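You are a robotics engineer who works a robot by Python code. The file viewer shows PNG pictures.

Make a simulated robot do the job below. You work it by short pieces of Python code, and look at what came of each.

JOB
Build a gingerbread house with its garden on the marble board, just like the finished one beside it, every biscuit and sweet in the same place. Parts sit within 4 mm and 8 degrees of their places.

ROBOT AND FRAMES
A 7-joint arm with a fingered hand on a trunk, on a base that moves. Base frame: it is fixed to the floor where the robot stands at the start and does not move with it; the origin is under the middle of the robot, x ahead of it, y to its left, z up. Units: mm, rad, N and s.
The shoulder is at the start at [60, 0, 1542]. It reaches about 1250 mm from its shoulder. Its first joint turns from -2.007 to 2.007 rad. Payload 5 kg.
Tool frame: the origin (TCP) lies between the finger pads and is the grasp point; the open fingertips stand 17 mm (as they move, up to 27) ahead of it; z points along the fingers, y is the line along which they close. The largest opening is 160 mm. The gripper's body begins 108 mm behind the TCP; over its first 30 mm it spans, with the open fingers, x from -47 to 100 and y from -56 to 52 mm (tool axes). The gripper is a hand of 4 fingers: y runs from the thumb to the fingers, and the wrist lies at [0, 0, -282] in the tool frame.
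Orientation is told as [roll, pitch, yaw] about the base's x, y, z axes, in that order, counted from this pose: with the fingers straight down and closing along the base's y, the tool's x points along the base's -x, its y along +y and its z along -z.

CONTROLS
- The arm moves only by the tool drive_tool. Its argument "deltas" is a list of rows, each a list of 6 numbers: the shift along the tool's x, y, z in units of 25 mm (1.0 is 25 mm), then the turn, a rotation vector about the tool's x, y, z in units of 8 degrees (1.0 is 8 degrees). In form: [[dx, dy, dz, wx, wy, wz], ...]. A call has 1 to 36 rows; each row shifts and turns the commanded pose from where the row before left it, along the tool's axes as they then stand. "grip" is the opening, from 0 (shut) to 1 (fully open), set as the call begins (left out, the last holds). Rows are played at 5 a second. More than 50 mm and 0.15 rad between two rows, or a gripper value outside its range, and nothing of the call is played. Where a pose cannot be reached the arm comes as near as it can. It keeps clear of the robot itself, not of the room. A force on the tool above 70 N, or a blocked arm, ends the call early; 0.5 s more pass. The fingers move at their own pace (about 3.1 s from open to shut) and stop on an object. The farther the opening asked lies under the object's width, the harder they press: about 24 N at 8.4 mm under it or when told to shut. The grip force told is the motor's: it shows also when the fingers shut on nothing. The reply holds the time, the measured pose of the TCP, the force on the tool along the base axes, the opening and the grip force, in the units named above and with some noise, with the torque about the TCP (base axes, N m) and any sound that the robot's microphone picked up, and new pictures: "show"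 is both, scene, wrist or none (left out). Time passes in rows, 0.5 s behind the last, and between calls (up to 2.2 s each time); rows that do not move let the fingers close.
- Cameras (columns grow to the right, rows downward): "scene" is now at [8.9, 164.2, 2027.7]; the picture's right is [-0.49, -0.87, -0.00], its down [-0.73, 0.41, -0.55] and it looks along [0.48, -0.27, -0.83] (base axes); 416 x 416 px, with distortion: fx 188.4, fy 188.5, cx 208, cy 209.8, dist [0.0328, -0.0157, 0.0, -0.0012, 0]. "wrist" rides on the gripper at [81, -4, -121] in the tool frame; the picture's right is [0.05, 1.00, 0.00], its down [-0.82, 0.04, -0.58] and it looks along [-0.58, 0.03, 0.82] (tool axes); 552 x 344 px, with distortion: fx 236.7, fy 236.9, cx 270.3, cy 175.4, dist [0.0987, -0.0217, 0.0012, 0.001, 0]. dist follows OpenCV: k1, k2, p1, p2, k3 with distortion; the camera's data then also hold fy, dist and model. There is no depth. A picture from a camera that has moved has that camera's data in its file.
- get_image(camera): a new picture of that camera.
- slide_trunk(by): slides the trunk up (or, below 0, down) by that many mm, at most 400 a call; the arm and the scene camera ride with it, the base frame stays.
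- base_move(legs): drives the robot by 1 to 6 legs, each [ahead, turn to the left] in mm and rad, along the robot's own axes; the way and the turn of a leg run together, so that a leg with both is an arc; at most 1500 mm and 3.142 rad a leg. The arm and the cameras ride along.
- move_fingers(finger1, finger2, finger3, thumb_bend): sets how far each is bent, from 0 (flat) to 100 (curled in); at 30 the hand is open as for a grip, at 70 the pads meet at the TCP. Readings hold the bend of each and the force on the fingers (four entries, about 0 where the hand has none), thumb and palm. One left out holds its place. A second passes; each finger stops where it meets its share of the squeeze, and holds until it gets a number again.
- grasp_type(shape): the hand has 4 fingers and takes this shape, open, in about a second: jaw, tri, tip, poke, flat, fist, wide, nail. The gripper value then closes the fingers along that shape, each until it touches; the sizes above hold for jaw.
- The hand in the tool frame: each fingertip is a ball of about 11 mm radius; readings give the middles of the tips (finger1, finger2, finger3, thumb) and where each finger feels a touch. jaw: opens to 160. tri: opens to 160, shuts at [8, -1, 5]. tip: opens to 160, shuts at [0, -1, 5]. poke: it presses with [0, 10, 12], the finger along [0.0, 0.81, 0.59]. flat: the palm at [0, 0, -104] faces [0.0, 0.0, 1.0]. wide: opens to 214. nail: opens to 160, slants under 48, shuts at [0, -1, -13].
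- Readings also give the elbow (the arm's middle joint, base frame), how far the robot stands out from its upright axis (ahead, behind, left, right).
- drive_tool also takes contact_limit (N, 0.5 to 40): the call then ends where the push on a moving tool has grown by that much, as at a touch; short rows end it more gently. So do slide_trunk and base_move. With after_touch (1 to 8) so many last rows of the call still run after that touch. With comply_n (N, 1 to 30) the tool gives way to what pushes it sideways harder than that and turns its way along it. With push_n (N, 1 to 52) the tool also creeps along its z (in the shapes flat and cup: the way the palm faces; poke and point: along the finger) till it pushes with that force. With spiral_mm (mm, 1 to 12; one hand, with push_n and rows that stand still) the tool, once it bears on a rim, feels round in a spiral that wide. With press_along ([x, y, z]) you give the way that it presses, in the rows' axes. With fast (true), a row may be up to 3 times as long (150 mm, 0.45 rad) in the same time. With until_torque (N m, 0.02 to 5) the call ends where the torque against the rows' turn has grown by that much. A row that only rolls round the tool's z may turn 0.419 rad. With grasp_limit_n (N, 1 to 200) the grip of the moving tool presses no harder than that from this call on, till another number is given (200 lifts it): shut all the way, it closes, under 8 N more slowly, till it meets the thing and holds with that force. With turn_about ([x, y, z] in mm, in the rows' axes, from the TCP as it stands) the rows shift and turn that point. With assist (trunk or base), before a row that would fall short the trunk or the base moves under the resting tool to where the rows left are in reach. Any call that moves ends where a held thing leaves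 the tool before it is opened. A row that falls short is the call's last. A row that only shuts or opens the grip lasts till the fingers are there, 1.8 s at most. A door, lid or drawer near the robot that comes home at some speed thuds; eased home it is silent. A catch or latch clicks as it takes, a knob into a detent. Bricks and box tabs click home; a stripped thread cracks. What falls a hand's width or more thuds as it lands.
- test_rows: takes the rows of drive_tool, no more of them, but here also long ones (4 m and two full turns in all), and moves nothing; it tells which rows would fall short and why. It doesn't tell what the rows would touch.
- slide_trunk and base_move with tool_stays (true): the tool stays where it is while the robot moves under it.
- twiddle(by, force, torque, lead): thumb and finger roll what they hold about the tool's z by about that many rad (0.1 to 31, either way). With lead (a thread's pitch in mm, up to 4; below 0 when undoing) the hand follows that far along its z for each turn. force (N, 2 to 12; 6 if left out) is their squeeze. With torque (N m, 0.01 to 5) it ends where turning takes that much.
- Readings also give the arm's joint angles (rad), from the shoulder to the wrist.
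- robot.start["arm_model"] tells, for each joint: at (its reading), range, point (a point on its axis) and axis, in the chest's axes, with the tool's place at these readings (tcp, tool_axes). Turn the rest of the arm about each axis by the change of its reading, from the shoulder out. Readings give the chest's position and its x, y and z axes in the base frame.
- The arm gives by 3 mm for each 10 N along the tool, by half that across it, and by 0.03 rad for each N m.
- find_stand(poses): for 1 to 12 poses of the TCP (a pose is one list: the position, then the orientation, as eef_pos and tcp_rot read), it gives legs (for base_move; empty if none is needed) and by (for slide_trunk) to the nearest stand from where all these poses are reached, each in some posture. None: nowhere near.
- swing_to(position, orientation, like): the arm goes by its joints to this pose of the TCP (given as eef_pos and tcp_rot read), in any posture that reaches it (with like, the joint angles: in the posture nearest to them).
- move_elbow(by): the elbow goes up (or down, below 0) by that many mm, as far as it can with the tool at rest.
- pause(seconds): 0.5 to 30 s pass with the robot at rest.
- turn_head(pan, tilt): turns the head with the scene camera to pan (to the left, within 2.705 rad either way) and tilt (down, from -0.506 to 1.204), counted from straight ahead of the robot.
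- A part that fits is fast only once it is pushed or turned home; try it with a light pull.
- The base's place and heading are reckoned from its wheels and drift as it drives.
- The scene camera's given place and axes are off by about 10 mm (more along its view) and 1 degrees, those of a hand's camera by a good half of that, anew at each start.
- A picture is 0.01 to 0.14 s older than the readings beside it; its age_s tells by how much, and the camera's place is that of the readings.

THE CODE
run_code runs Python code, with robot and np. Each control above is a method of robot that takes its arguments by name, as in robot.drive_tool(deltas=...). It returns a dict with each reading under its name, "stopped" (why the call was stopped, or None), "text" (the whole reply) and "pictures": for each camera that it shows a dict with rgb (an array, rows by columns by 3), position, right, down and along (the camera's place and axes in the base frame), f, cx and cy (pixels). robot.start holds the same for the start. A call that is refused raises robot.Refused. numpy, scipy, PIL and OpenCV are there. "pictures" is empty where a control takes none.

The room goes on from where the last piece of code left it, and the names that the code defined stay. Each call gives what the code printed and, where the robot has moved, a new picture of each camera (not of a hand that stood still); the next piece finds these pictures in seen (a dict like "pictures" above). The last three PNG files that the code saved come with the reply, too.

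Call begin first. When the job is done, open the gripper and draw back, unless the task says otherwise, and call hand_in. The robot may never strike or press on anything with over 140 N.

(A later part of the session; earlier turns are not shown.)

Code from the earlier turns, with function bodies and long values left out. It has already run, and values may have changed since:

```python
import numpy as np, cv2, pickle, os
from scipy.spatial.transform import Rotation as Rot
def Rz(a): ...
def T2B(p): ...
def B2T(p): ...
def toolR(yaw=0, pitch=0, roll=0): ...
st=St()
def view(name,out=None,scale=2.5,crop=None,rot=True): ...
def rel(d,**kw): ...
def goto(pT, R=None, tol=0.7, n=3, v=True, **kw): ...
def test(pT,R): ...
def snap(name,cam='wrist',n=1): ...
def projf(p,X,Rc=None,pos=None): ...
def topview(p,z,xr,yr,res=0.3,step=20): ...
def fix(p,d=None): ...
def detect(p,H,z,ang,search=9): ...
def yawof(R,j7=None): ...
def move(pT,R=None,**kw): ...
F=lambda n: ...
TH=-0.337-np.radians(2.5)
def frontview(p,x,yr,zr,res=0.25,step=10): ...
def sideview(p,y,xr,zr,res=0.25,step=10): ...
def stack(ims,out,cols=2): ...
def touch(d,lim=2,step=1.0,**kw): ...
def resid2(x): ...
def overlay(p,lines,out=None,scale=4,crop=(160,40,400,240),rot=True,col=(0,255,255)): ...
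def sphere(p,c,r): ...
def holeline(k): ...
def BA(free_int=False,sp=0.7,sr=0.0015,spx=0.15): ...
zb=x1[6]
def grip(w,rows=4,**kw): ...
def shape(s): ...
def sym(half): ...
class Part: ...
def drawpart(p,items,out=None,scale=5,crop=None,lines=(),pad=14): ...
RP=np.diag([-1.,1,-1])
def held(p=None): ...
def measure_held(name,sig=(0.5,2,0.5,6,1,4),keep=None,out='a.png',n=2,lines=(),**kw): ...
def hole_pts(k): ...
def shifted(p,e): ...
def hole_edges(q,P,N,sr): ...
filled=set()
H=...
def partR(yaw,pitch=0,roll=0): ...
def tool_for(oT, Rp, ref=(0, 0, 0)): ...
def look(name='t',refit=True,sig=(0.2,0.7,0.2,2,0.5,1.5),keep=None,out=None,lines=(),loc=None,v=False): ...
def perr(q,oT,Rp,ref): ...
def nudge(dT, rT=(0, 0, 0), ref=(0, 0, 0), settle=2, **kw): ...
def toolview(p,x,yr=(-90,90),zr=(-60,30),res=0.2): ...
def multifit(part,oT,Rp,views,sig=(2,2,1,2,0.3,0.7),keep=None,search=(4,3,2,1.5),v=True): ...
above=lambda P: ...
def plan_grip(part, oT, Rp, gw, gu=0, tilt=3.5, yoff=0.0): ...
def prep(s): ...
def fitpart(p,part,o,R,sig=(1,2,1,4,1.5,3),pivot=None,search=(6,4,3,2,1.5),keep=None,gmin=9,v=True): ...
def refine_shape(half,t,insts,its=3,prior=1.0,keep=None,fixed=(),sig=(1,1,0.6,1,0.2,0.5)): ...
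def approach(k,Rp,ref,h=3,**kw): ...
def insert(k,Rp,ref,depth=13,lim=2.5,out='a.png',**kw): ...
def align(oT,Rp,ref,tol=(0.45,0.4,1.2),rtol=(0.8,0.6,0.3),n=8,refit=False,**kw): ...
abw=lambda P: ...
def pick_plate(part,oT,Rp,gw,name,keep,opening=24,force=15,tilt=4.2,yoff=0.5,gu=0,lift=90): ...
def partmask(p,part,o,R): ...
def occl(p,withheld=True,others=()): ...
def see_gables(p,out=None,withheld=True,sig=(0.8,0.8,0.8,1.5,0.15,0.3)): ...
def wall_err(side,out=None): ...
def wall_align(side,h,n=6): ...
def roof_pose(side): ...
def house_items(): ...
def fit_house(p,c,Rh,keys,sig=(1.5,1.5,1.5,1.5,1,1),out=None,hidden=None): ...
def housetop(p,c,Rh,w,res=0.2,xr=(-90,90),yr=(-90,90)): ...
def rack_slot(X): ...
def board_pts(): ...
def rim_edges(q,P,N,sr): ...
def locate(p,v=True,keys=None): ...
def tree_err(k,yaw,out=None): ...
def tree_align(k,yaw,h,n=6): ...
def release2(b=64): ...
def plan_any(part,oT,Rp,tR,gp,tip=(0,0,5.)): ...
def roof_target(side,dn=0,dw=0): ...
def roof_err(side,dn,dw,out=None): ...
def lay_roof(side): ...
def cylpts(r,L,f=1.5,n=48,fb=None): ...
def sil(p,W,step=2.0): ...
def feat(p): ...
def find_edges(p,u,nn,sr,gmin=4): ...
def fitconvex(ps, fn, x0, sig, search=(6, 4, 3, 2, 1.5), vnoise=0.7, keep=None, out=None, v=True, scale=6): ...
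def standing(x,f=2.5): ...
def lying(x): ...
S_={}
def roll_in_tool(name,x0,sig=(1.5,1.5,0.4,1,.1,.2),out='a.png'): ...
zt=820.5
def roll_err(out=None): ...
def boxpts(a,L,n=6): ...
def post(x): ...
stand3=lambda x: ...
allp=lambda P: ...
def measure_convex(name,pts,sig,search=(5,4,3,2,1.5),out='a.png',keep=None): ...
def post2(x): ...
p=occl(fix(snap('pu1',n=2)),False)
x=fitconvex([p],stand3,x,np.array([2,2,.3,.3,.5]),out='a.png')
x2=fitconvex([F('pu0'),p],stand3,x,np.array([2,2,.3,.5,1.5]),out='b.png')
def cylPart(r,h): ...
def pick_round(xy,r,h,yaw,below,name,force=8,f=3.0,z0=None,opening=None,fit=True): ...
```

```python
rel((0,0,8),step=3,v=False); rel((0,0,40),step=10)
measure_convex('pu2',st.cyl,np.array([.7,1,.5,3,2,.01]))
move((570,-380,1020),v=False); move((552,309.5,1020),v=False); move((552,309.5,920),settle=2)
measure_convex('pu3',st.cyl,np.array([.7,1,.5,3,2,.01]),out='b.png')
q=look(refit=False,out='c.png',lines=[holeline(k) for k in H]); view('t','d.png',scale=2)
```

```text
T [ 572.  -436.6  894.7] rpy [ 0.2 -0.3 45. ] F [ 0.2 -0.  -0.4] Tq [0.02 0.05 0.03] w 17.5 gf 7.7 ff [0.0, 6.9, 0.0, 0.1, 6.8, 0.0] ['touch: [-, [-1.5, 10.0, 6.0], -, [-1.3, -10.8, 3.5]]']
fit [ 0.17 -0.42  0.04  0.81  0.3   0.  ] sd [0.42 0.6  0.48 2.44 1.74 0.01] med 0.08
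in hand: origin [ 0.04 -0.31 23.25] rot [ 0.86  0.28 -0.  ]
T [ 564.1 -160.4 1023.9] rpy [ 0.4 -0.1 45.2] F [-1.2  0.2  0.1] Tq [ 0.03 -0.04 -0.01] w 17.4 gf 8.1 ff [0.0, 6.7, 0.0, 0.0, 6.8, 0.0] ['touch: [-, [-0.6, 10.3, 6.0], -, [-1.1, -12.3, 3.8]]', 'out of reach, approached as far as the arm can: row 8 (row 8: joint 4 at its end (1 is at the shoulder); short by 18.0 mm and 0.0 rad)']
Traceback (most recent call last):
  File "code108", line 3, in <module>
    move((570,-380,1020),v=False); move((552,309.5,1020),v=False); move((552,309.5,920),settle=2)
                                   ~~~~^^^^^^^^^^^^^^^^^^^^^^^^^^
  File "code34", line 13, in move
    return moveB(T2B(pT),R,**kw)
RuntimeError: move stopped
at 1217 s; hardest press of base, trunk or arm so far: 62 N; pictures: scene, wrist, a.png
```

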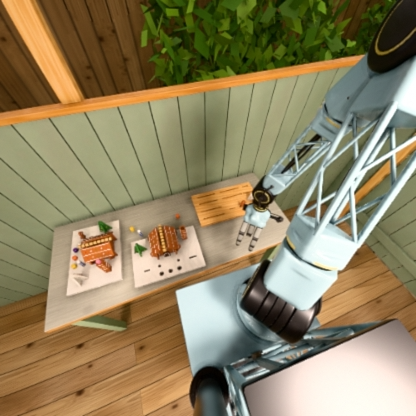

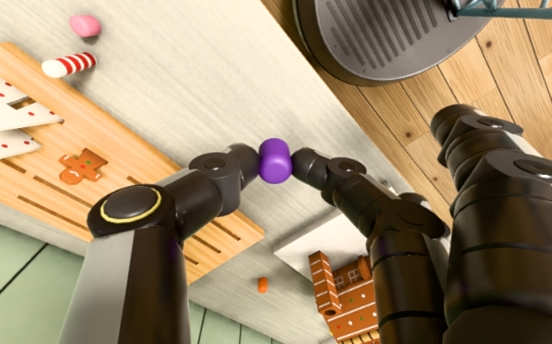

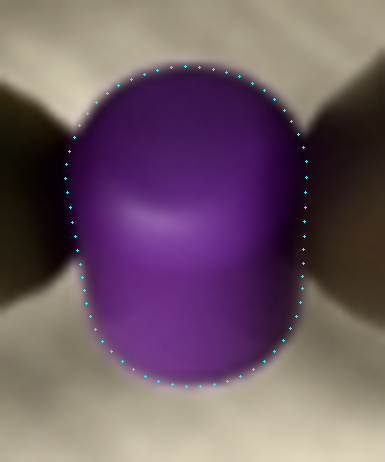

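```python
print(st.r['joint angles'])
move((660,-130,1020),toolR(45))
for P in [(640,200,1020),(560,309,1000),(552,309.5,920),(552,309.5,856),(552,217,960),(552,217,920),(552,217,856),(587,135,950),(587,135,1000)]:
    r=test(P,toolR(45)); print(P, r if not isinstance(r,dict) else r['text'][:200])
```

```text
[0.913, 0.524, 0.511, 2.559, 2.021, -0.272, 1.419]
T [ 658.7 -128.1 1018.8] rpy [ 0.1 -0.1 44.9] F [ 0.4 -0.   0. ] Tq [-0.02  0.   -0.03] w 17.4 gf 8.7 ff [0.1, 6.6, 0.1, 0.1, 6.7, 0.1] ['touch: [-, [-0.3, 9.2, 5.7], -, [-0.6, -12.7, 3.4]]']
(640, 200, 1020) every row is in reach
fingertips at the last pose, as now bent (base frame): [[603.0, 24.0, 1014.0], [661.0, -35.0, 1013.0], [659.0, 47.0, 1014.0], [677.0, -71.0, 1015.0]]
(560, 309, 1000) every row is in reach
fingertips at the last pose, as now bent (base frame): [[569.0, 156.0, 993.0], [627.0, 97.0, 993.0], [625.0, 179.0, 994.0], [643.0, 60.0, 995.0]]
(552, 309.5, 920) every row is in reach
fingertips at the last pose, as now bent (base frame): [[561.0, 159.0, 914.0], [619.0, 100.0, 913.0], [617.0, 182.0, 914.0], [635.0, 63.0, 915.0]]
(552, 309.5, 856) every row is in reach
fingertips at the last pose, as now bent (base frame): [[562.0, 159.0, 849.0], [620.0, 100.0, 849.0], [617.0, 182.0, 850.0], [635.0, 63.0, 851.0]]
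(552, 217, 960) every row is in reach
fingertips at the last pose, as now bent (base frame): [[528.0, 73.0, 954.0], [586.0, 14.0, 953.0], [583.0, 96.0, 954.0], [602.0, -23.0, 955.0]]
(552, 217, 920) every row is in reach
fingertips at the last pose, as now bent (base frame): [[528.0, 73.0, 914.0], [586.0, 14.0, 913.0], [583.0, 96.0, 914.0], [602.0, -23.0, 915.0]]
(552, 217, 856) every row is in reach
fingertips at the last pose, as now bent (base frame): [[528.0, 73.0, 849.0], [586.0, 14.0, 848.0], [584.0, 96.0, 849.0], [602.0, -23.0, 850.0]]
(587, 135, 950) every row is in reach
fingertips at the last pose, as now bent (base frame): [[530.0, -16.0, 944.0], [588.0, -75.0, 943.0], [585.0, 6.0, 944.0], [603.0, -112.0, 945.0]]
(587, 135, 1000) every row is in reach
fingertips at the last pose, as now bent (base frame): [[529.0, -16.0, 993.0], [587.0, -75.0, 992.0], [585.0, 6.0, 993.0], [603.0, -112.0, 994.0]]
at 1219 s; hardest press of base, trunk or arm so far: 62 N; pictures: scene, wrist
```

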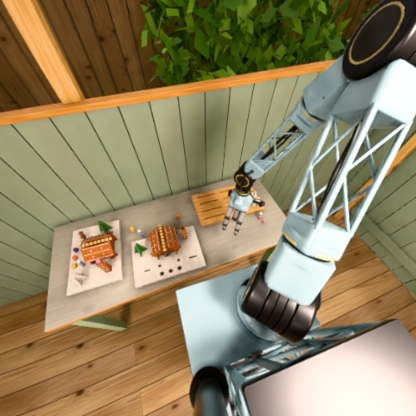

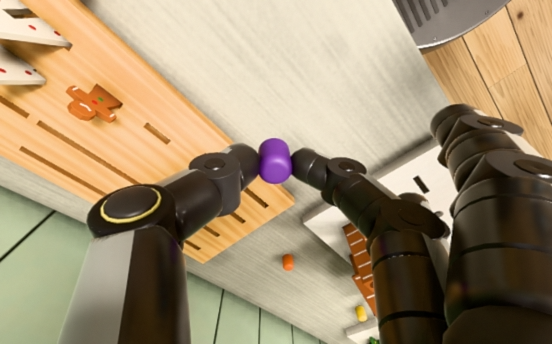

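```python
measure_convex('pu3',st.cyl,np.array([.7,1,.5,3,2,.01]),out='b.png')
move((640,200,1020),v=False); move((556,309,1000),v=False); move((552,309.5,905),settle=2)
q=look(refit=False,out='c.png',lines=[holeline(k) for k in H]); view('t','d.png',scale=2)
print(perr(q,(*H['purple'][:2],zb),partR(45),(0,0,0)))
```

```text
fit [-0.23 -0.31 -0.17  0.3   0.9   0.  ] sd [0.34 0.23 0.43 1.15 1.03 0.01] med 0.06
in hand: origin [ 0.09 -0.71 23.07] rot [ 1.16  1.18 -0.01]
T [552.1 310.9 902.5] rpy [ 0.  -0.1 44.9] F [-0.  -0.5 -0.7] Tq [0.03 0.   0.01] w 17.7 gf 7.8 ff [0.0, 6.7, 0.1, 0.1, 6.7, 0.0] ['touch: [-, [-1.7, 10.2, 5.5], -, [-1.0, -11.7, 4.6]]']
(array([  0.01,  -1.04, -39.6 ]), array([1.57, 0.03, 0.12]))
at 1224 s; hardest press of base, trunk or arm so far: 62 N; pictures: scene, wrist, b.png, c.png, d.png
```

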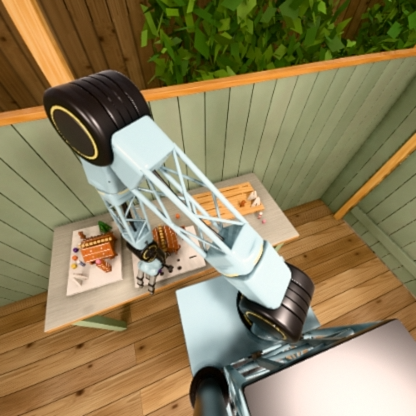

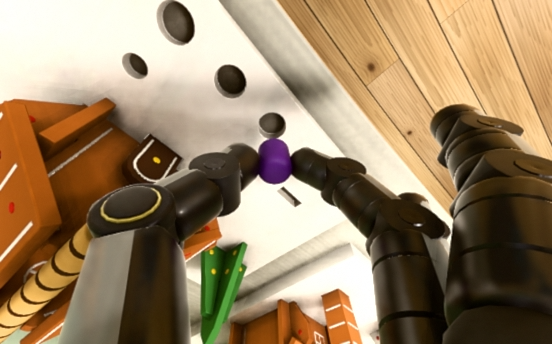

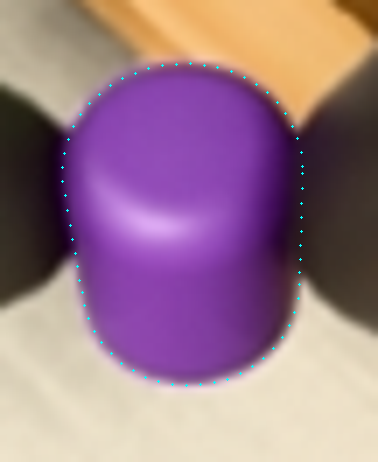

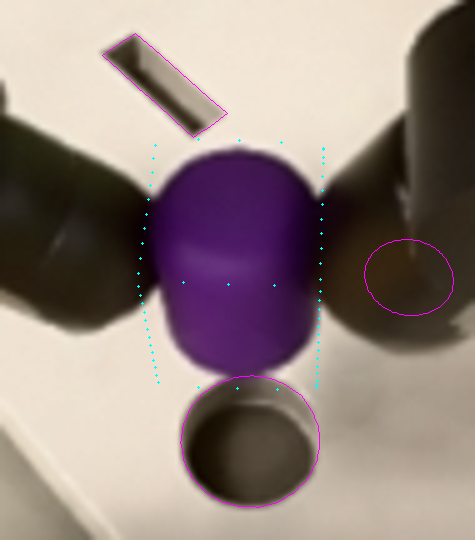

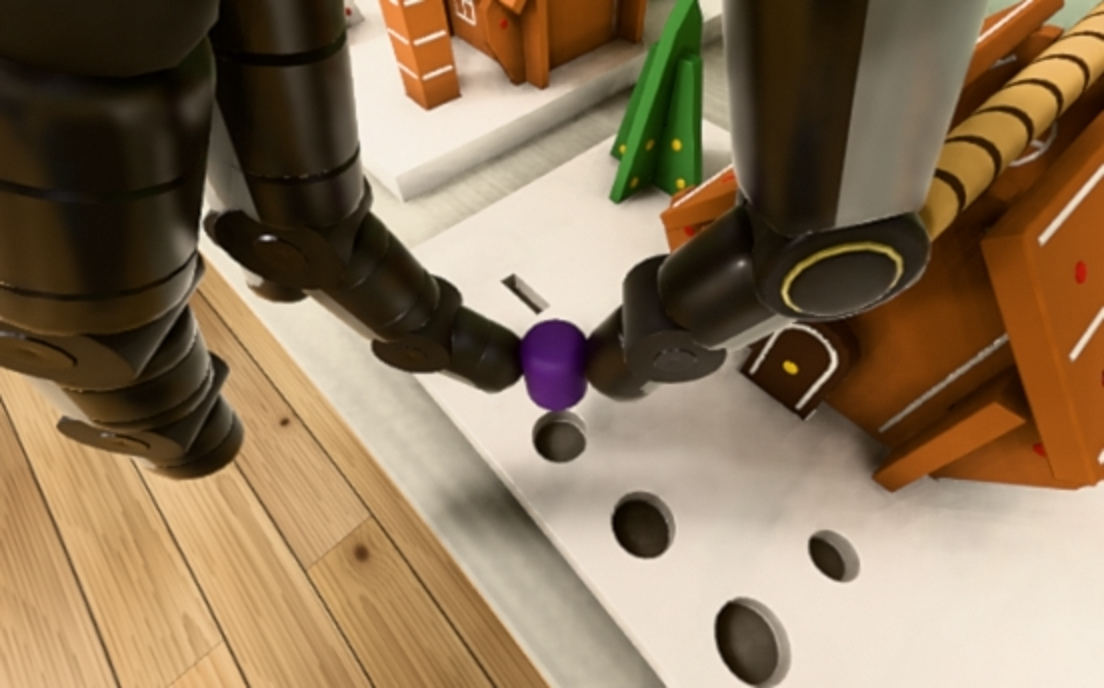

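```python
def place_round(k,yaw,depth=7.0,name='pl'):
    Rp=partR(yaw)
    ok=approach(k,Rp,(0,0,0),refit=False,rtol=(1.0,1.0,3.0))
    print('aligned',ok)
    if not ok: return False
    q=st.q; e,_=perr(q,(*H[k][:2],zb),Rp,(0,0,0))
    r=touch((0,0,e[2]-depth),lim=2,step=1.0)
    q=look(refit=False,out='a.png',lines=[holeline(k) for k in H]); print('after',perr(q,(*H[k][:2],zb),Rp,(0,0,0)))
    view('t','b.png',scale=4,crop=(190,110,360,230))
    return r
r=place_round('purple',45)
```

```text
Traceback (most recent call last):
  File "code111", line 11, in <module>
    r=place_round('purple',45)
  File "code111", line 3, in place_round
    ok=approach(k,Rp,(0,0,0),refit=False,rtol=(1.0,1.0,3.0))
  File "code55", line 5, in approach
    q=look(**kw); e,er=perr(q,(x,y,zb+18),Rp,ref); print('  err',e,er); nudge(e+[0,0,h+2-18],er,ref,step=5)
TypeError: look() got an unexpected keyword argument 'rtol'
at 1226 s; hardest press of base, trunk or arm so far: 62 N; pictures: scene, wrist
```

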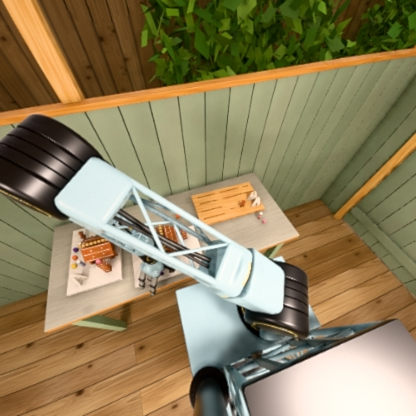

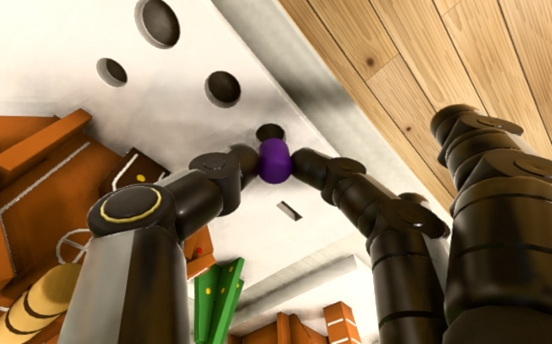

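```python
print(st.r['text'])
print(B2T(st.r['elbow']) if 'elbow' in st.r else st.r.keys())
```

```text
clock: 1226.1
eef_pos: [628.2, 84.4, 878.4]
tcp_rot: [0.018, -0.024, 0.402]
force: [0.6, -0.2, -0.9]
mean force: [0.3, 0.12, -0.37]
wrist_torque: [-0.01, -0.01, 0.0]
grip_width: 17.7
gripper_force: 8.2
shape: tip
bend: [27.0, 66.0, 27.0, 65.0]
finger forces: [0.1, 6.7, 0.0, 0.0, 6.7, 0.0]
fingertips: [[30.7, 94.5, 5.4], [0.2, 18.9, 5.8], [-29.3, 94.5, 5.4], [-0.1, -21.9, 3.6]]
touch: [-, [-2.2, 9.5, 5.8], -, [-1.4, -12.6, 4.7]]
joint angles: [-0.99, 0.874, -0.211, 2.313, 1.897, 0.188, 2.876]
elbow: [567.4, 129.1, 1617.1]
joints allow a turn about the tool's z of: [1.047, -6.283]
trunk travel left (down, up): [-685.0, 305.0]
robot x, y, heading: [165.1, -72.5, -0.392]
stands out: [434.0, 310.0, 428.0, 350.0]
chest position: [166.4, -69.9, 1329.6]
chest axes: [[0.9256, -0.3785, 0.0], [0.3785, 0.9256, -0.0004], [0.0002, 0.0004, 1.0]]
head pan, tilt: [-0.302, 0.949]
hardest press of base, trunk or arm so far: 62 N
stops so far: 6
[ 478.83  330.65 1617.1 ]
at 1226 s; hardest press of base, trunk or arm so far: 62 N; pictures: none, as the robot has not moved
```

```python
def place_round(k,yaw,depth=7.0,name='pl',first=True):
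    Rp=partR(yaw); x,y=H[k][:2]; ref=(0,0,0)
    if first:
        pT,tR=tool_for((x,y,zb+18),Rp,ref); move(pT,tR,settle=2,v=False)
    q=look(refit=False); e,er=perr(q,(x,y,zb+5),Rp,ref); print('  err',e,er); nudge(e,er*[1,1,0],ref,step=5)
    ok=align((x,y,zb+3),Rp,ref,refit=False,rtol=(1.0,1.0,3.0))
    print('aligned',ok)
    if not ok: return False
    q=st.q; e,_=perr(q,(x,y,zb),Rp,ref)
    r=touch((0,0,e[2]-depth),lim=2,step=1.0)
    q=look(refit=False,out='a.png',lines=[holeline(k) for k in H]); print('after',perr(q,(x,y,zb),Rp,ref))
    view('t','b.png',scale=4,crop=(190,110,360,230))
    return r
r=place_round('purple',45,first=False)
```

```text
err [  0.49  -2.28 -10.8 ] [-0.07  0.28  0.13]
  err [ 0.44  1.27 -3.26] [-0.16 -0.13  0.06]
  err [ 0.24  0.9  -0.34] [-0.12 -0.22  0.1 ]
  err [ 0.37  0.35 -0.14] [-0.11 -0.21  0.08]
aligned True
T [551.5 308.  858.6] rpy [ 1.3 -1.1 44.9] F [-0.3 -0.6  1. ] Tq [-0.04 -0.01  0.01] w 17.5 gf 7.7 ff [0.0, 7.2, 0.1, 0.1, 8.2, 0.1] ['touch: [-, [-1.3, 9.8, 6.2], -, [-0.2, -13.6, 5.3]]', "stopped in row 10: the force on the tool changed by as much as was asked; the commanded pose now lies on the row's line, as far along as the tool got"]
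after (array([0.02, 0.98, 4.16]), array([-0.04, -0.16,  0.1 ]))
at 1231 s; hardest press of base, trunk or arm so far: 62 N; pictures: scene, wrist, a.png, b.png
```

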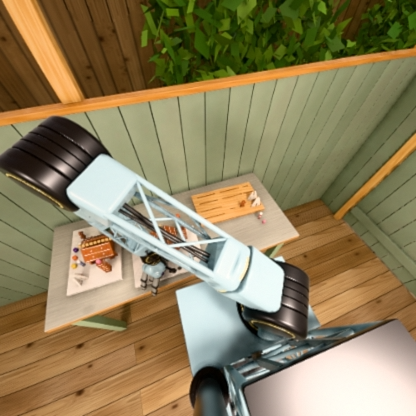

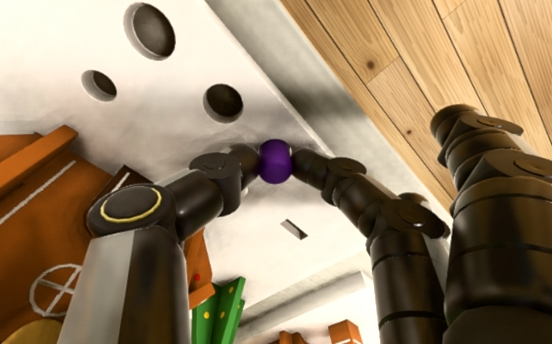

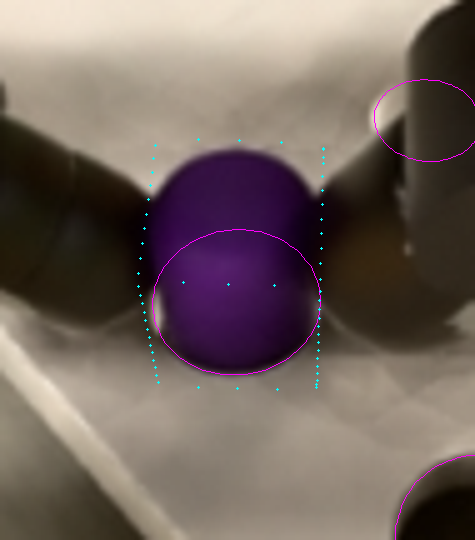

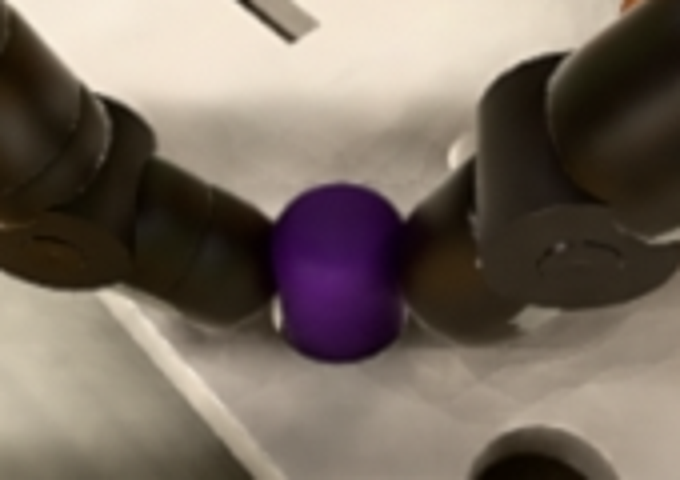

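```python
nudge((0,0.6,0.6),v=False)
grip(32)
rel((0,0,10),step=3,v=False); rel((0,0,30),step=10,settle=2)
filled.add('purple')
p=occl(fix(snap('pu5',n=2)),False); q=locate(p)
view('pu5','a.png',scale=4,crop=(170,60,380,230))
def fit_in_hole(q,k,r,h,f,out='b.png',keep=None):
    # silhouette fit, only the part above the board
    def fn(x):
        P=cylpts(r,h,f); R=Rot.from_rotvec([x[3],x[4],0],degrees=True).as_matrix()
        P=P@R.T+[x[0],x[1],x[2]]; P[:,2]=np.maximum(P[:,2],zb)
        return P@Rz(TH).T
    x=fitconvex([q] if isinstance(q,dict) else q,fn,np.array([*H[k][:2],zb-9.5,0,0]),np.array([1,1,3,2,2]),vnoise=0.4,out=out,keep=keep)
    print(k,'off',x[:2]-H[k][:2],'top above board',x[2]+h-zb,'tilt',x[3:]); return x
fit_in_hole(q,'purple',10.6,26.5,3.0)
```

```text
T [552.2 307.8 861.1] rpy [ 1.4 -1.1 44.9] F [ 0.1 -0.2 -0.2] Tq [ 0.    0.   -0.02] w 31.3 gf 0.1 ff [0.0, 0.0, 0.0, 0.1, 0.0, 0.0] 
T [551.8 310.3 901.6] rpy [ 1.3 -1.2 45.1] F [-0.3  0.3  0.3] Tq [-0.02 -0.01 -0.01] w 31.3 gf 0.0 ff [0.0, 0.0, 0.0, 0.0, 0.0, 0.1] 
locate [-1.41 -0.54  0.24] n 71 35 med 0.12
fit [551.06 309.56 830.32   0.7    0.66] sd [0.62 0.82 2.37 1.73 1.58] med 0.66
purple off [-0.84  0.06] top above board 16.420211096430194 tilt [0.7  0.66]
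at 1237 s; hardest press of base, trunk or arm so far: 62 N; pictures: scene, wrist, a.png, b.png
```

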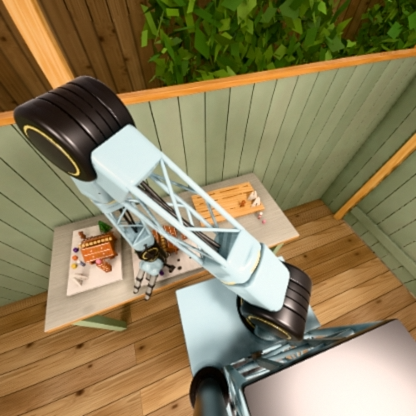

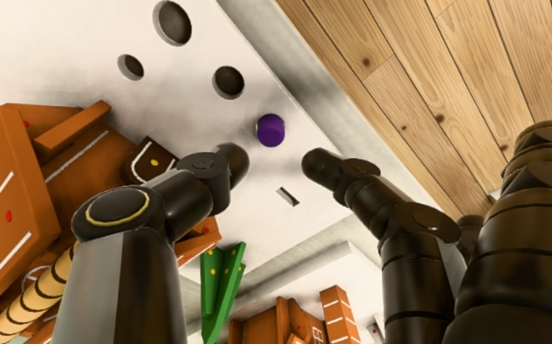

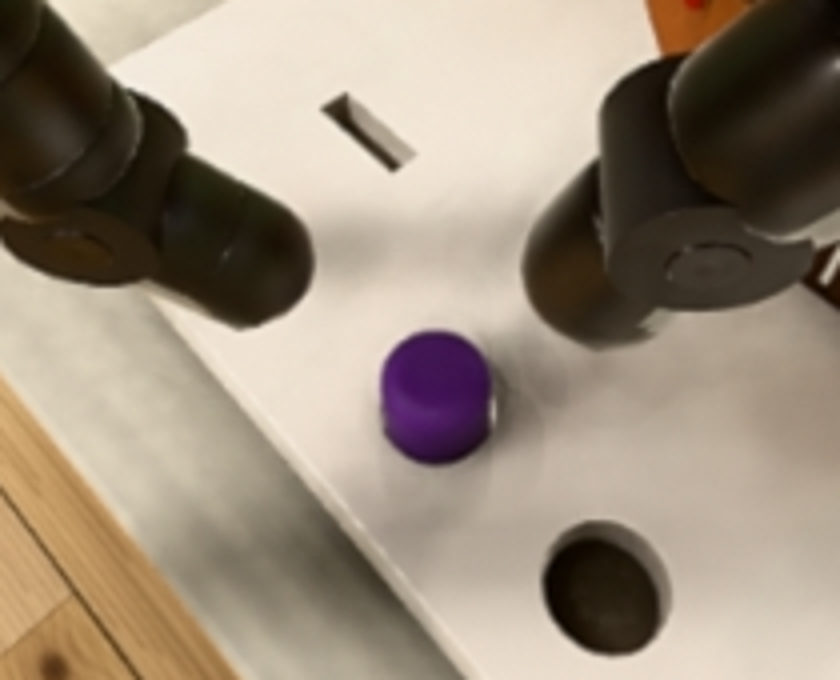

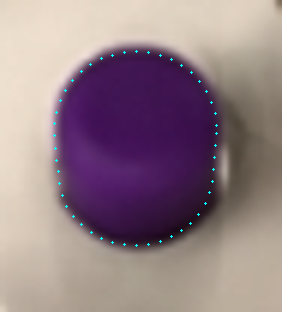

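```python
move((556,309,1000),toolR(45),v=False); move((640,250,1045),toolR(70),v=False); move((871,156,1045),toolR(180),v=False)
grip(38); goto((871,156.3,900),toolR(180))
p=occl(fix(snap('or0',n=2)),False); view('or0','a.png',scale=2)
xo=fitconvex([p],stand3,np.r_[S_['orange'][:3],10.6,26.5],np.array([2,2,.3,.3,.5]),out='b.png')
```

```text
T [ 870.4  159.1 1045.7] rpy [  0.2  -0.1 180. ] F [0.  0.2 0.1] Tq [-0.04  0.01 -0.02] w 36.7 gf 0.1 ff [0.0, 0.0, 0.1, 0.0, 0.0, 0.0] 
T [872.1 155.1 899.8] rpy [   0.4    0.3 -179.5] F [0.3 0.2 0.3] Tq [-0.01 -0.    0.02] w 36.6 gf 0.1 ff [0.0, 0.0, 0.0, 0.0, 0.0, 0.0] 
fit [871.78 155.36 820.6   10.82  26.56] sd [0.75 0.68 0.3  0.14 0.47] med 0.16
at 1250 s; hardest press of base, trunk or arm so far: 62 N; pictures: scene, wrist, a.png, b.png
```

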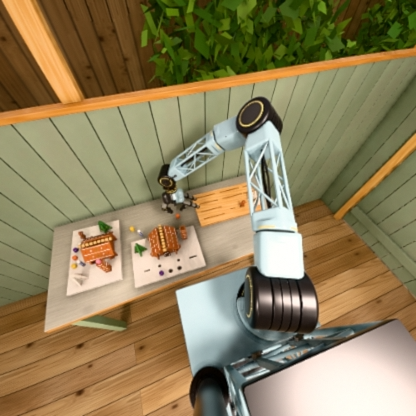

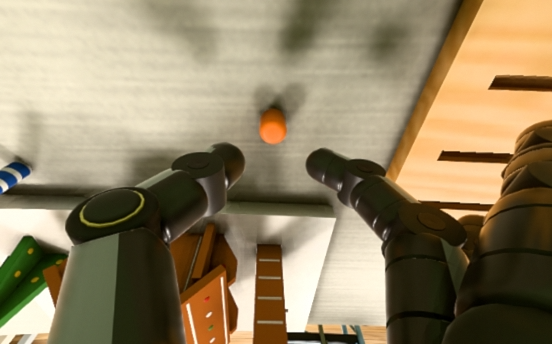

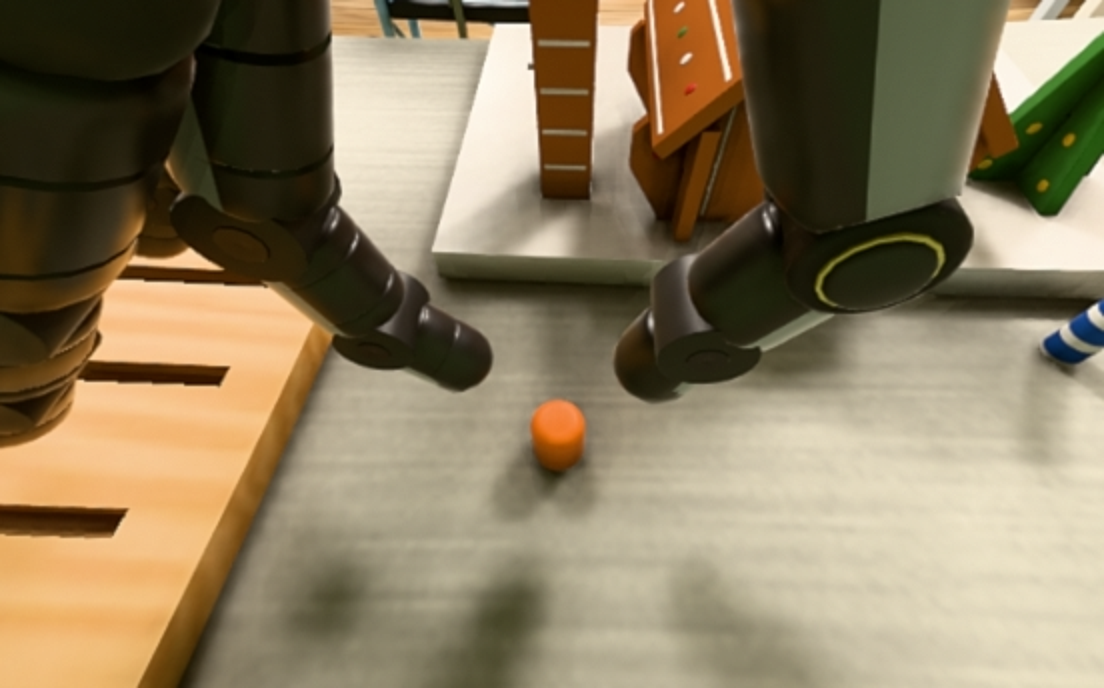

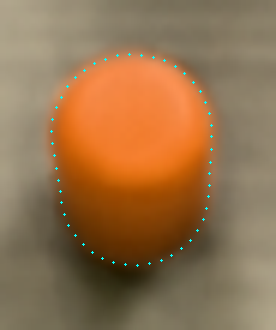

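```python
topview(p,zb,(760,1000),(-20,260),res=0.4).save('c.png')
move((871.5,155.8,905),toolR(255),v=False); goto((871.5,155.8,875),toolR(255))
p=occl(fix(snap('or1',n=2)),False)
xo=fitconvex([F('or0'),p],stand3,xo,np.array([2,2,.3,.3,.5]),out='b.png')
pick_round(xo[:2],10.6,26.5,255,6.0,'or')
print(st.r['fingertips'])
```

```text
T [871.3 155.7 875.6] rpy [   0.1   -0.  -104.9] F [-0.1  0.4  0.2] Tq [ 0.01  0.03 -0.01] w 36.6 gf 0.0 ff [0.1, 0.1, 0.0, 0.0, 0.1, 0.0] 
fit [871.09 155.59 820.53  10.86  26.35] sd [0.52 0.52 0.3  0.11 0.43] med 0.13
T [872.  156.1 845.6] rpy [   0.     0.  -104.9] F [ 0.4 -0.2  0.5] Tq [-0.04 -0.01  0.  ] w 36.6 gf 0.0 ff [0.1, 0.0, 0.0, 0.0, 0.0, 0.1] 
fit [871.06 156.9  820.71  10.73  26.56] sd [0.68 0.77 0.2  0.13 0.28] med 0.15
rel [ 0.54 -1.08 24.92] plan [ 0.   0.5 25.6]
fit [871.18 155.77 820.71  10.74  26.58] sd [0.69 0.77 0.2  0.14 0.28] med 0.17
rel [ 0.19  0.45 26.34] plan [ 0.   0.5 25.6]
T [870.6 155.7 847. ] rpy [   0.1   -0.1 -104.8] F [ 0.1 -0.3  0.1] Tq [ 0.   -0.03 -0.01] w 17.1 gf 7.9 ff [0.1, 7.6, 0.0, 0.0, 7.5, 0.0] ['touch: [-, [0.3, 10.6, 6.0], -, [-0.5, -12.3, 4.0]]']
fit [-0.16 -1.12 -0.21  1.19  1.03 -0.  ] sd [0.37 0.36 0.45 1.74 1.23 0.01] med 0.41
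in hand: origin [ 0.42 -1.07 26.13] rot [ 1.19  1.03 -0.  ]
[[30.3, 101.4, 1.9], [-0.3, 18.3, 6.3], [-29.6, 94.8, 4.3], [-0.2, -22.0, 4.2]]
at 1264 s; hardest press of base, trunk or arm so far: 62 N; pictures: scene, wrist, c.png, b.png, a.png
```

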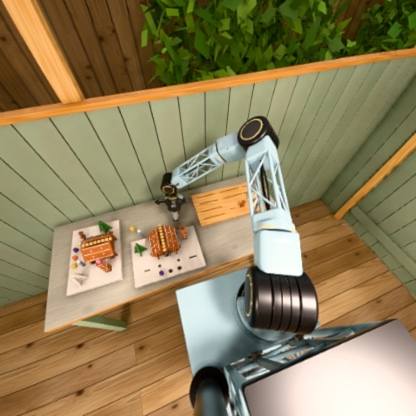

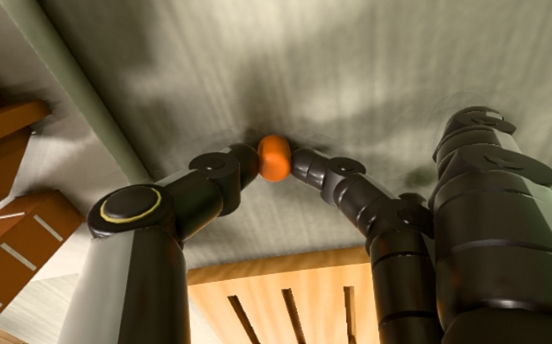

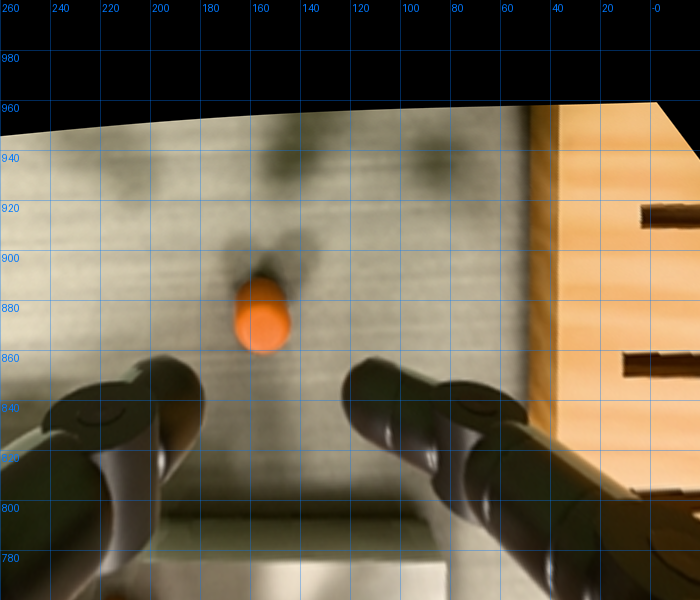

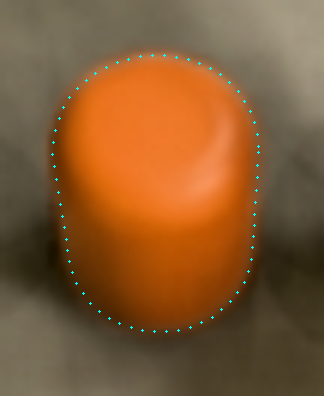

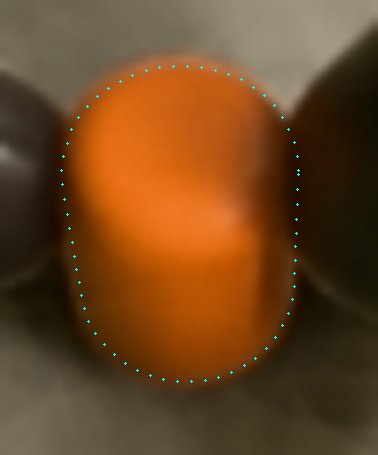

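```python
rel((0,0,8),step=3,v=False); rel((0,0,40),step=10)
move((871,156,1045),v=False); move((800,20,1045),toolR(150),v=False); move((670,-20,1030),toolR(45),settle=2)
measure_convex('or3',st.cyl,np.array([.7,1,.5,3,2,.01]),out='c.png')
move((620,230,1020),v=False); move((556,263.5,980),v=False); move((551.8,263.5,905),settle=2)
q=look(refit=False,out='a.png',lines=[holeline(k) for k in H])
print(perr(q,(*H['orange'][:2],zb),partR(45),(0,0,0)))
```

```text
T [869.5 156.4 894.7] rpy [   0.2   -0.  -104.8] F [ 0.1 -0.4 -0.6] Tq [-0.01 -0.02  0.  ] w 17.1 gf 7.6 ff [0.0, 7.6, 0.0, 0.1, 7.5, 0.0] ['touch: [-, [0.2, 10.4, 6.3], -, [0.6, -12.6, 4.0]]']
T [ 670.7  -19.8 1030. ] rpy [-0.   0.3 44.9] F [-0.1 -0.1 -0.3] Tq [-0.01 -0.03 -0.01] w 17.1 gf 7.6 ff [0.0, 7.4, 0.1, 0.0, 7.5, 0.0] ['touch: [-, [-0.3, 9.7, 6.7], -, [-0.5, -12.3, 4.0]]']
fit [-0.12  0.45 -0.3   0.87  2.37  0.  ] sd [0.36 0.18 0.43 0.81 1.1  0.01] med 0.2
in hand: origin [ 1.17 -0.94 25.78] rot [ 2.06  3.4  -0.02]
T [551.5 264.3 905.7] rpy [-0.  -0.1 44.9] F [-0.1 -0.1 -0.8] Tq [ 0.03 -0.01 -0.03] w 17.1 gf 8.1 ff [0.0, 7.4, 0.0, 0.0, 7.4, 0.1] ['touch: [-, [0.2, 10.6, 5.9], -, [0.6, -12.4, 4.0]]']
(array([  0.68,   1.02, -39.42]), array([ 3.78, -0.84,  0.07]))
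at 1281 s; hardest press of base, trunk or arm so far: 62 N; pictures: scene, wrist, c.png, a.png
```

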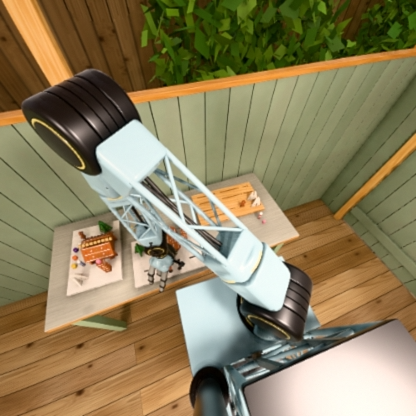

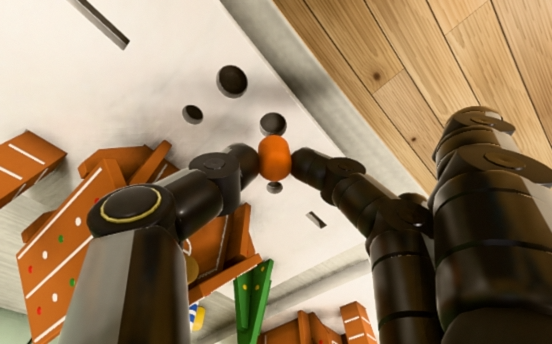

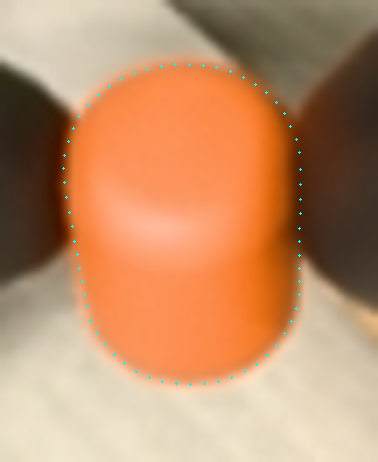

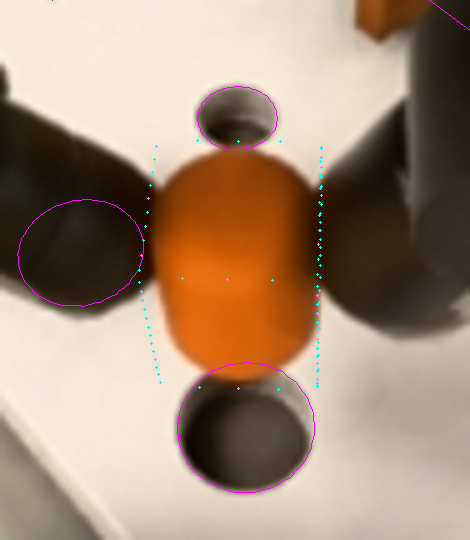

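```python
st.hR=Rot.from_rotvec([2.0,0.5,0],degrees=True).as_matrix()@RP; st.ho=np.array([0.4,-0.9,25.9])
r=place_round('orange',45,depth=7)
```

```text
err [  0.33  -0.12 -12.39] [-0.05  0.1   0.14]
  err [-0.44  0.16 -2.78] [-0.05 -0.04  0.1 ]
  err [-0.7  -0.15  0.36] [-0.02  0.14  0.12]
  err [-0.58 -0.22  0.39] [-0.04  0.13  0.12]
  err [-0.56 -0.24  0.38] [-0.02  0.13  0.12]
  err [-0.42  0.23 -1.18] [-0.02  0.1   0.11]
aligned True
T [552.  263.7 859.4] rpy [ 2.  -0.5 44.9] F [0.9 1.1 0.2] Tq [-0.02 -0.01  0.05] w 17.2 gf 8.1 ff [0.0, 7.8, 0.1, 0.1, 8.2, 0.0] ['touch: [-, [-0.4, 9.5, 5.4], -, [0.3, -12.2, 4.9]]', "stopped in row 12: the force on the tool changed by as much as was asked; the commanded pose now lies on the row's line, as far along as the tool got"]
after (array([-0.43,  0.11,  6.65]), array([-0.01,  0.01,  0.12]))
at 1290 s; hardest press of base, trunk or arm so far: 62 N; pictures: scene, wrist, a.png, b.png
```

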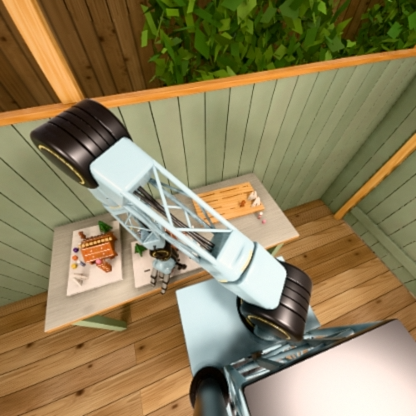

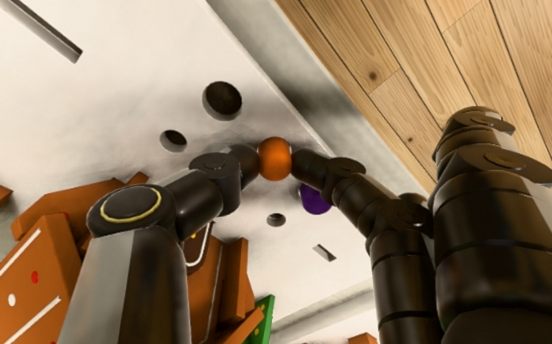

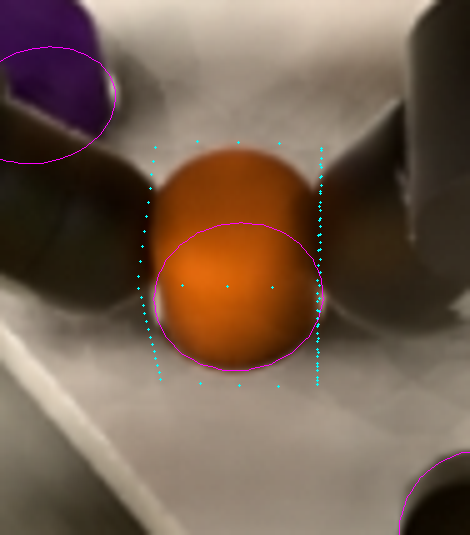

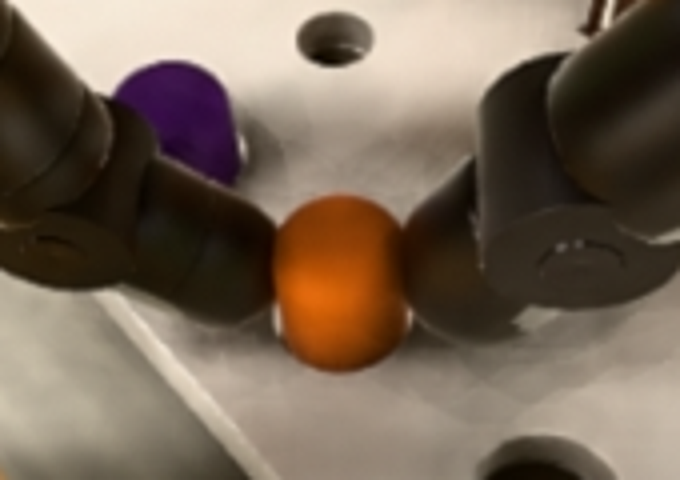

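```python
nudge((0,0,0.6),v=False)
grip(30)
rel((0,0,10),step=3,v=False); rel((0,0,30),step=10,settle=2)
filled.add('orange')
p=occl(fix(snap('or5',n=2)),False); q=locate(p)
view('or5','a.png',scale=4,crop=(170,60,380,230))
fit_in_hole(q,'orange',10.7,26.5,3.0,out=None)
move((556,263,990),toolR(45),v=False); move((640,250,1045),toolR(80),v=False); move((864,430,1045),toolR(245),v=False); grip(38); goto((864,430.5,990),toolR(245))
p=fix(snap('ye0',n=2)); view('ye0','b.png',scale=2); topview(p,zt,(700,1000),(300,600),res=0.4).save('c.png')
```

```text
T [552.8 263.7 860. ] rpy [ 1.9 -0.6 45. ] F [ 1.  -0.5  1.9] Tq [-0.11 -0.03  0.01] w 29.3 gf 0.0 ff [0.0, 0.0, 0.1, 0.1, 1.9, 0.1] ['touch: [-, -, -, [8.4, -32.9, 18.4]]']
T [553.9 261.9 899.2] rpy [ 2.  -0.6 44.7] F [-0.1 -0.2 -0. ] Tq [-0.   -0.04  0.03] w 28.0 gf 0.0 ff [0.0, 0.0, 0.0, 0.0, 0.0, 0.0] 
locate [-1.59  0.66  0.02] n 84 25 med 0.11
fit [551.33 262.69 833.34   0.75   1.2 ] sd [0.46 0.44 1.04 1.59 1.33] med 0.19
orange off [-0.41 -0.81] top above board 19.446437623437646 tilt [0.75 1.2 ]
T [ 864.6  428.9 1043.8] rpy [  -0.1   -0.3 -115.2] F [-0.2  0.6 -0.2] Tq [-0.01 -0.01  0.01] w 35.5 gf 0.0 ff [0.0, 0.0, 0.0, 0.1, 0.0, 0.0] 
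T [863.9 430.5 990.8] rpy [  -0.2    0.3 -115.2] F [ 0.   0.1 -0.1] Tq [0.04 0.03 0.  ] w 35.5 gf 0.2 ff [0.0, 0.0, 0.0, 0.0, 0.0, 0.0]
at 1311 s; hardest press of base, trunk or arm so far: 62 N; pictures: scene, wrist, a.png, b.png, c.png
```

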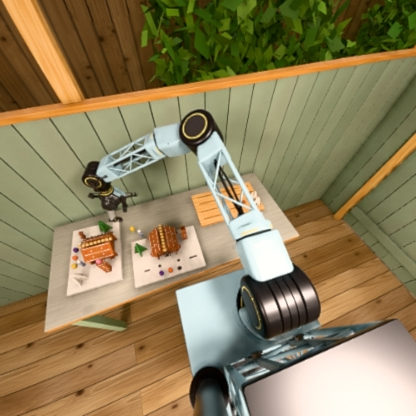

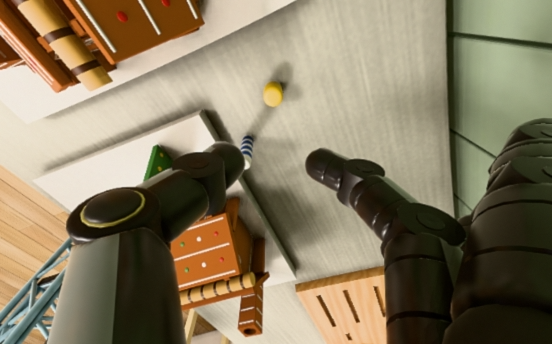

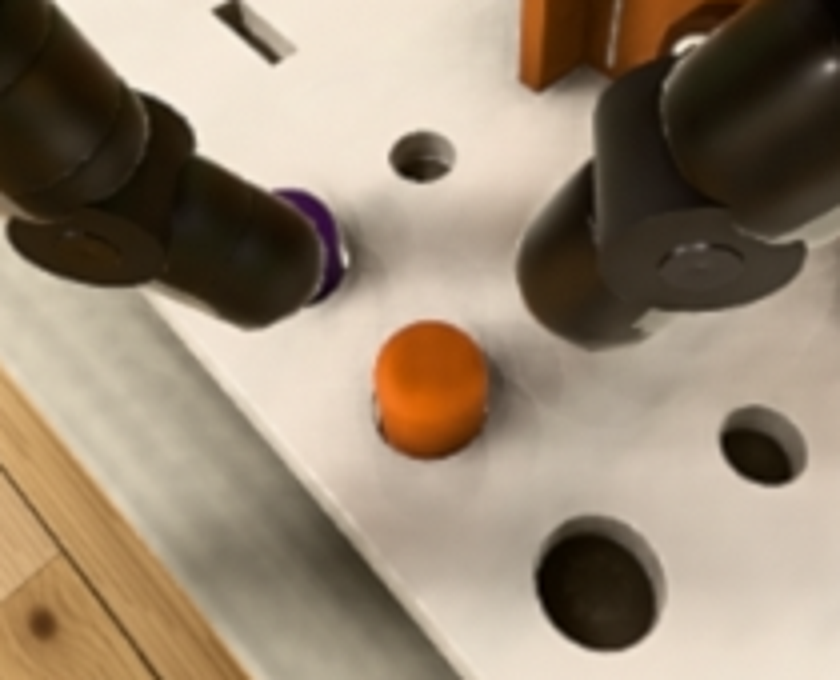

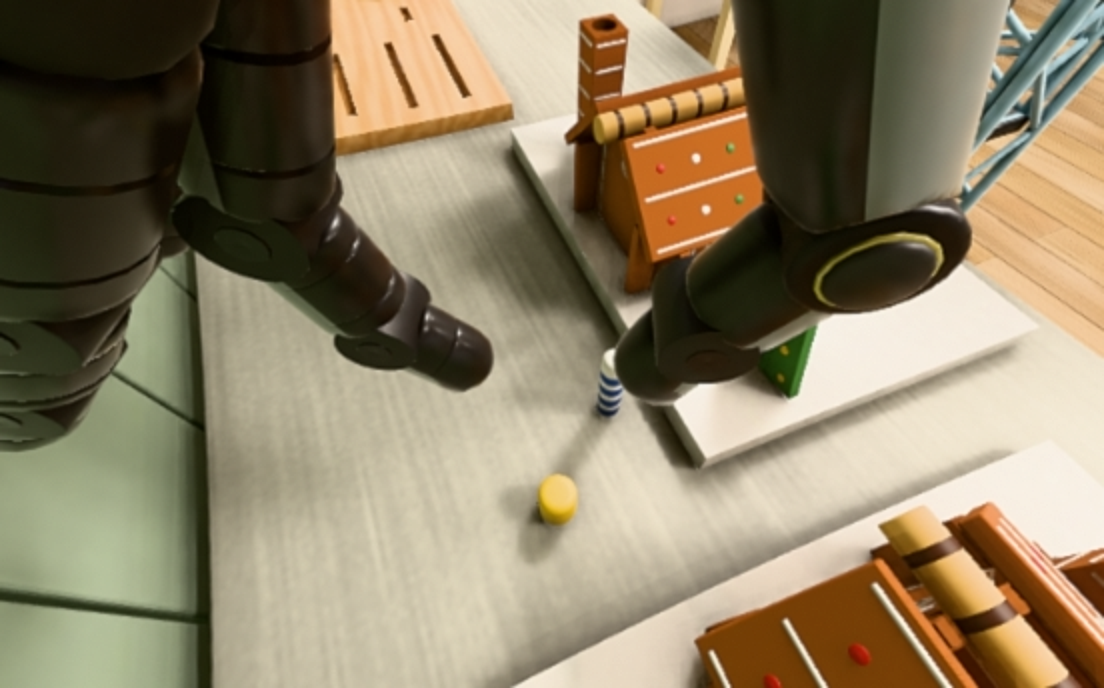

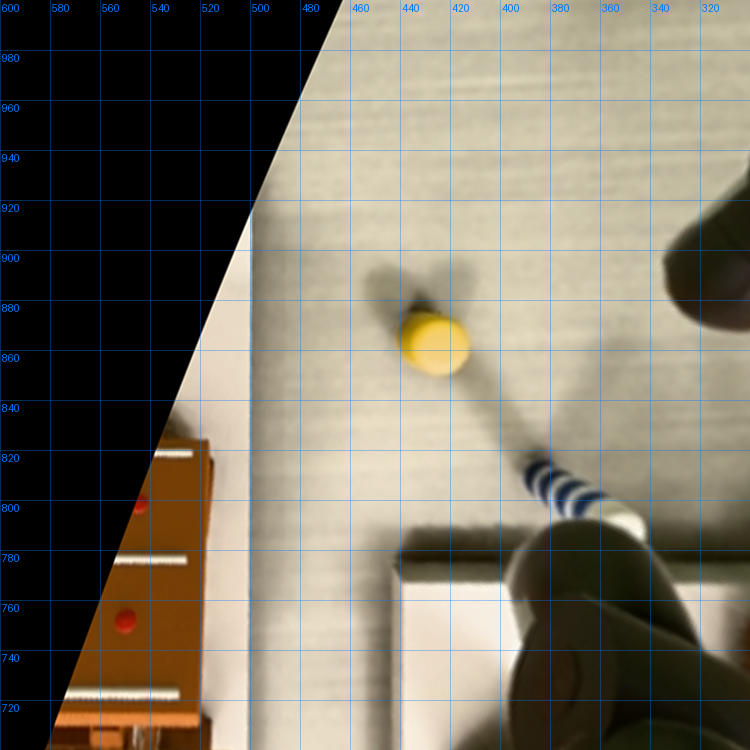

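```python
move((864,430.5,910),toolR(245),v=False); goto((864,430.5,878),toolR(245))
p=occl(fix(snap('ye1',n=2)),False)
xo=fitconvex([F('ye0'),p],stand3,np.r_[S_['yellow'][:3],10.6,26.5],np.array([2,2,.3,.3,.5]),out='c.png')
pick_round(xo[:2],10.7,26.5,245,6.3,'ye',f=3.0)
print(st.r['fingertips'])
```

```text
T [864.8 430.6 876.3] rpy [   0.1    0.1 -115.2] F [ 0.2 -0.1  0.4] Tq [0.02 0.04 0.04] w 35.5 gf 0.0 ff [0.0, 0.0, 0.0, 0.1, 0.1, 0.1] 
fit [864.46 430.75 820.44  10.81  26.61] sd [0.51 0.55 0.3  0.11 0.44] med 0.14
T [864.2 430.3 847. ] rpy [  -0.2   -0.1 -115.2] F [-0.2 -0.1  0.2] Tq [-0.02  0.    0.02] w 35.5 gf 0.0 ff [0.0, 0.1, 0.0, 0.0, 0.0, 0.0] 
fit [865.1  429.72 820.72  10.93  26.53] sd [0.68 0.77 0.2  0.1  0.28] med 0.18
rel [-0.07  1.16 26.3 ] plan [ 0.   0.5 25.3]
T [864.3 430.1 846.9] rpy [  -0.2   -0.1 -115.2] F [ 0.3  0.3 -0.1] Tq [ 0.01 -0.01 -0.01] w 16.4 gf 7.7 ff [0.0, 8.5, 0.0, 0.1, 8.6, 0.0] ['touch: [-, [-0.3, 11.1, 6.2], -, [0.9, -10.7, 3.8]]']
fit [-1.02 -0.34 -0.42  0.63  0.07  0.  ] sd [0.37 0.25 0.44 2.9  1.47 0.01] med 0.34
in hand: origin [-1.06 -0.07 25.88] rot [0.63 0.07 0.  ]
[[30.3, 103.4, 1.8], [-0.9, 19.2, 5.8], [-30.1, 95.7, 3.0], [-0.1, -21.6, 4.3]]
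at 1323 s; hardest press of base, trunk or arm so far: 62 N; pictures: scene, wrist, c.png, b.png, a.png
```

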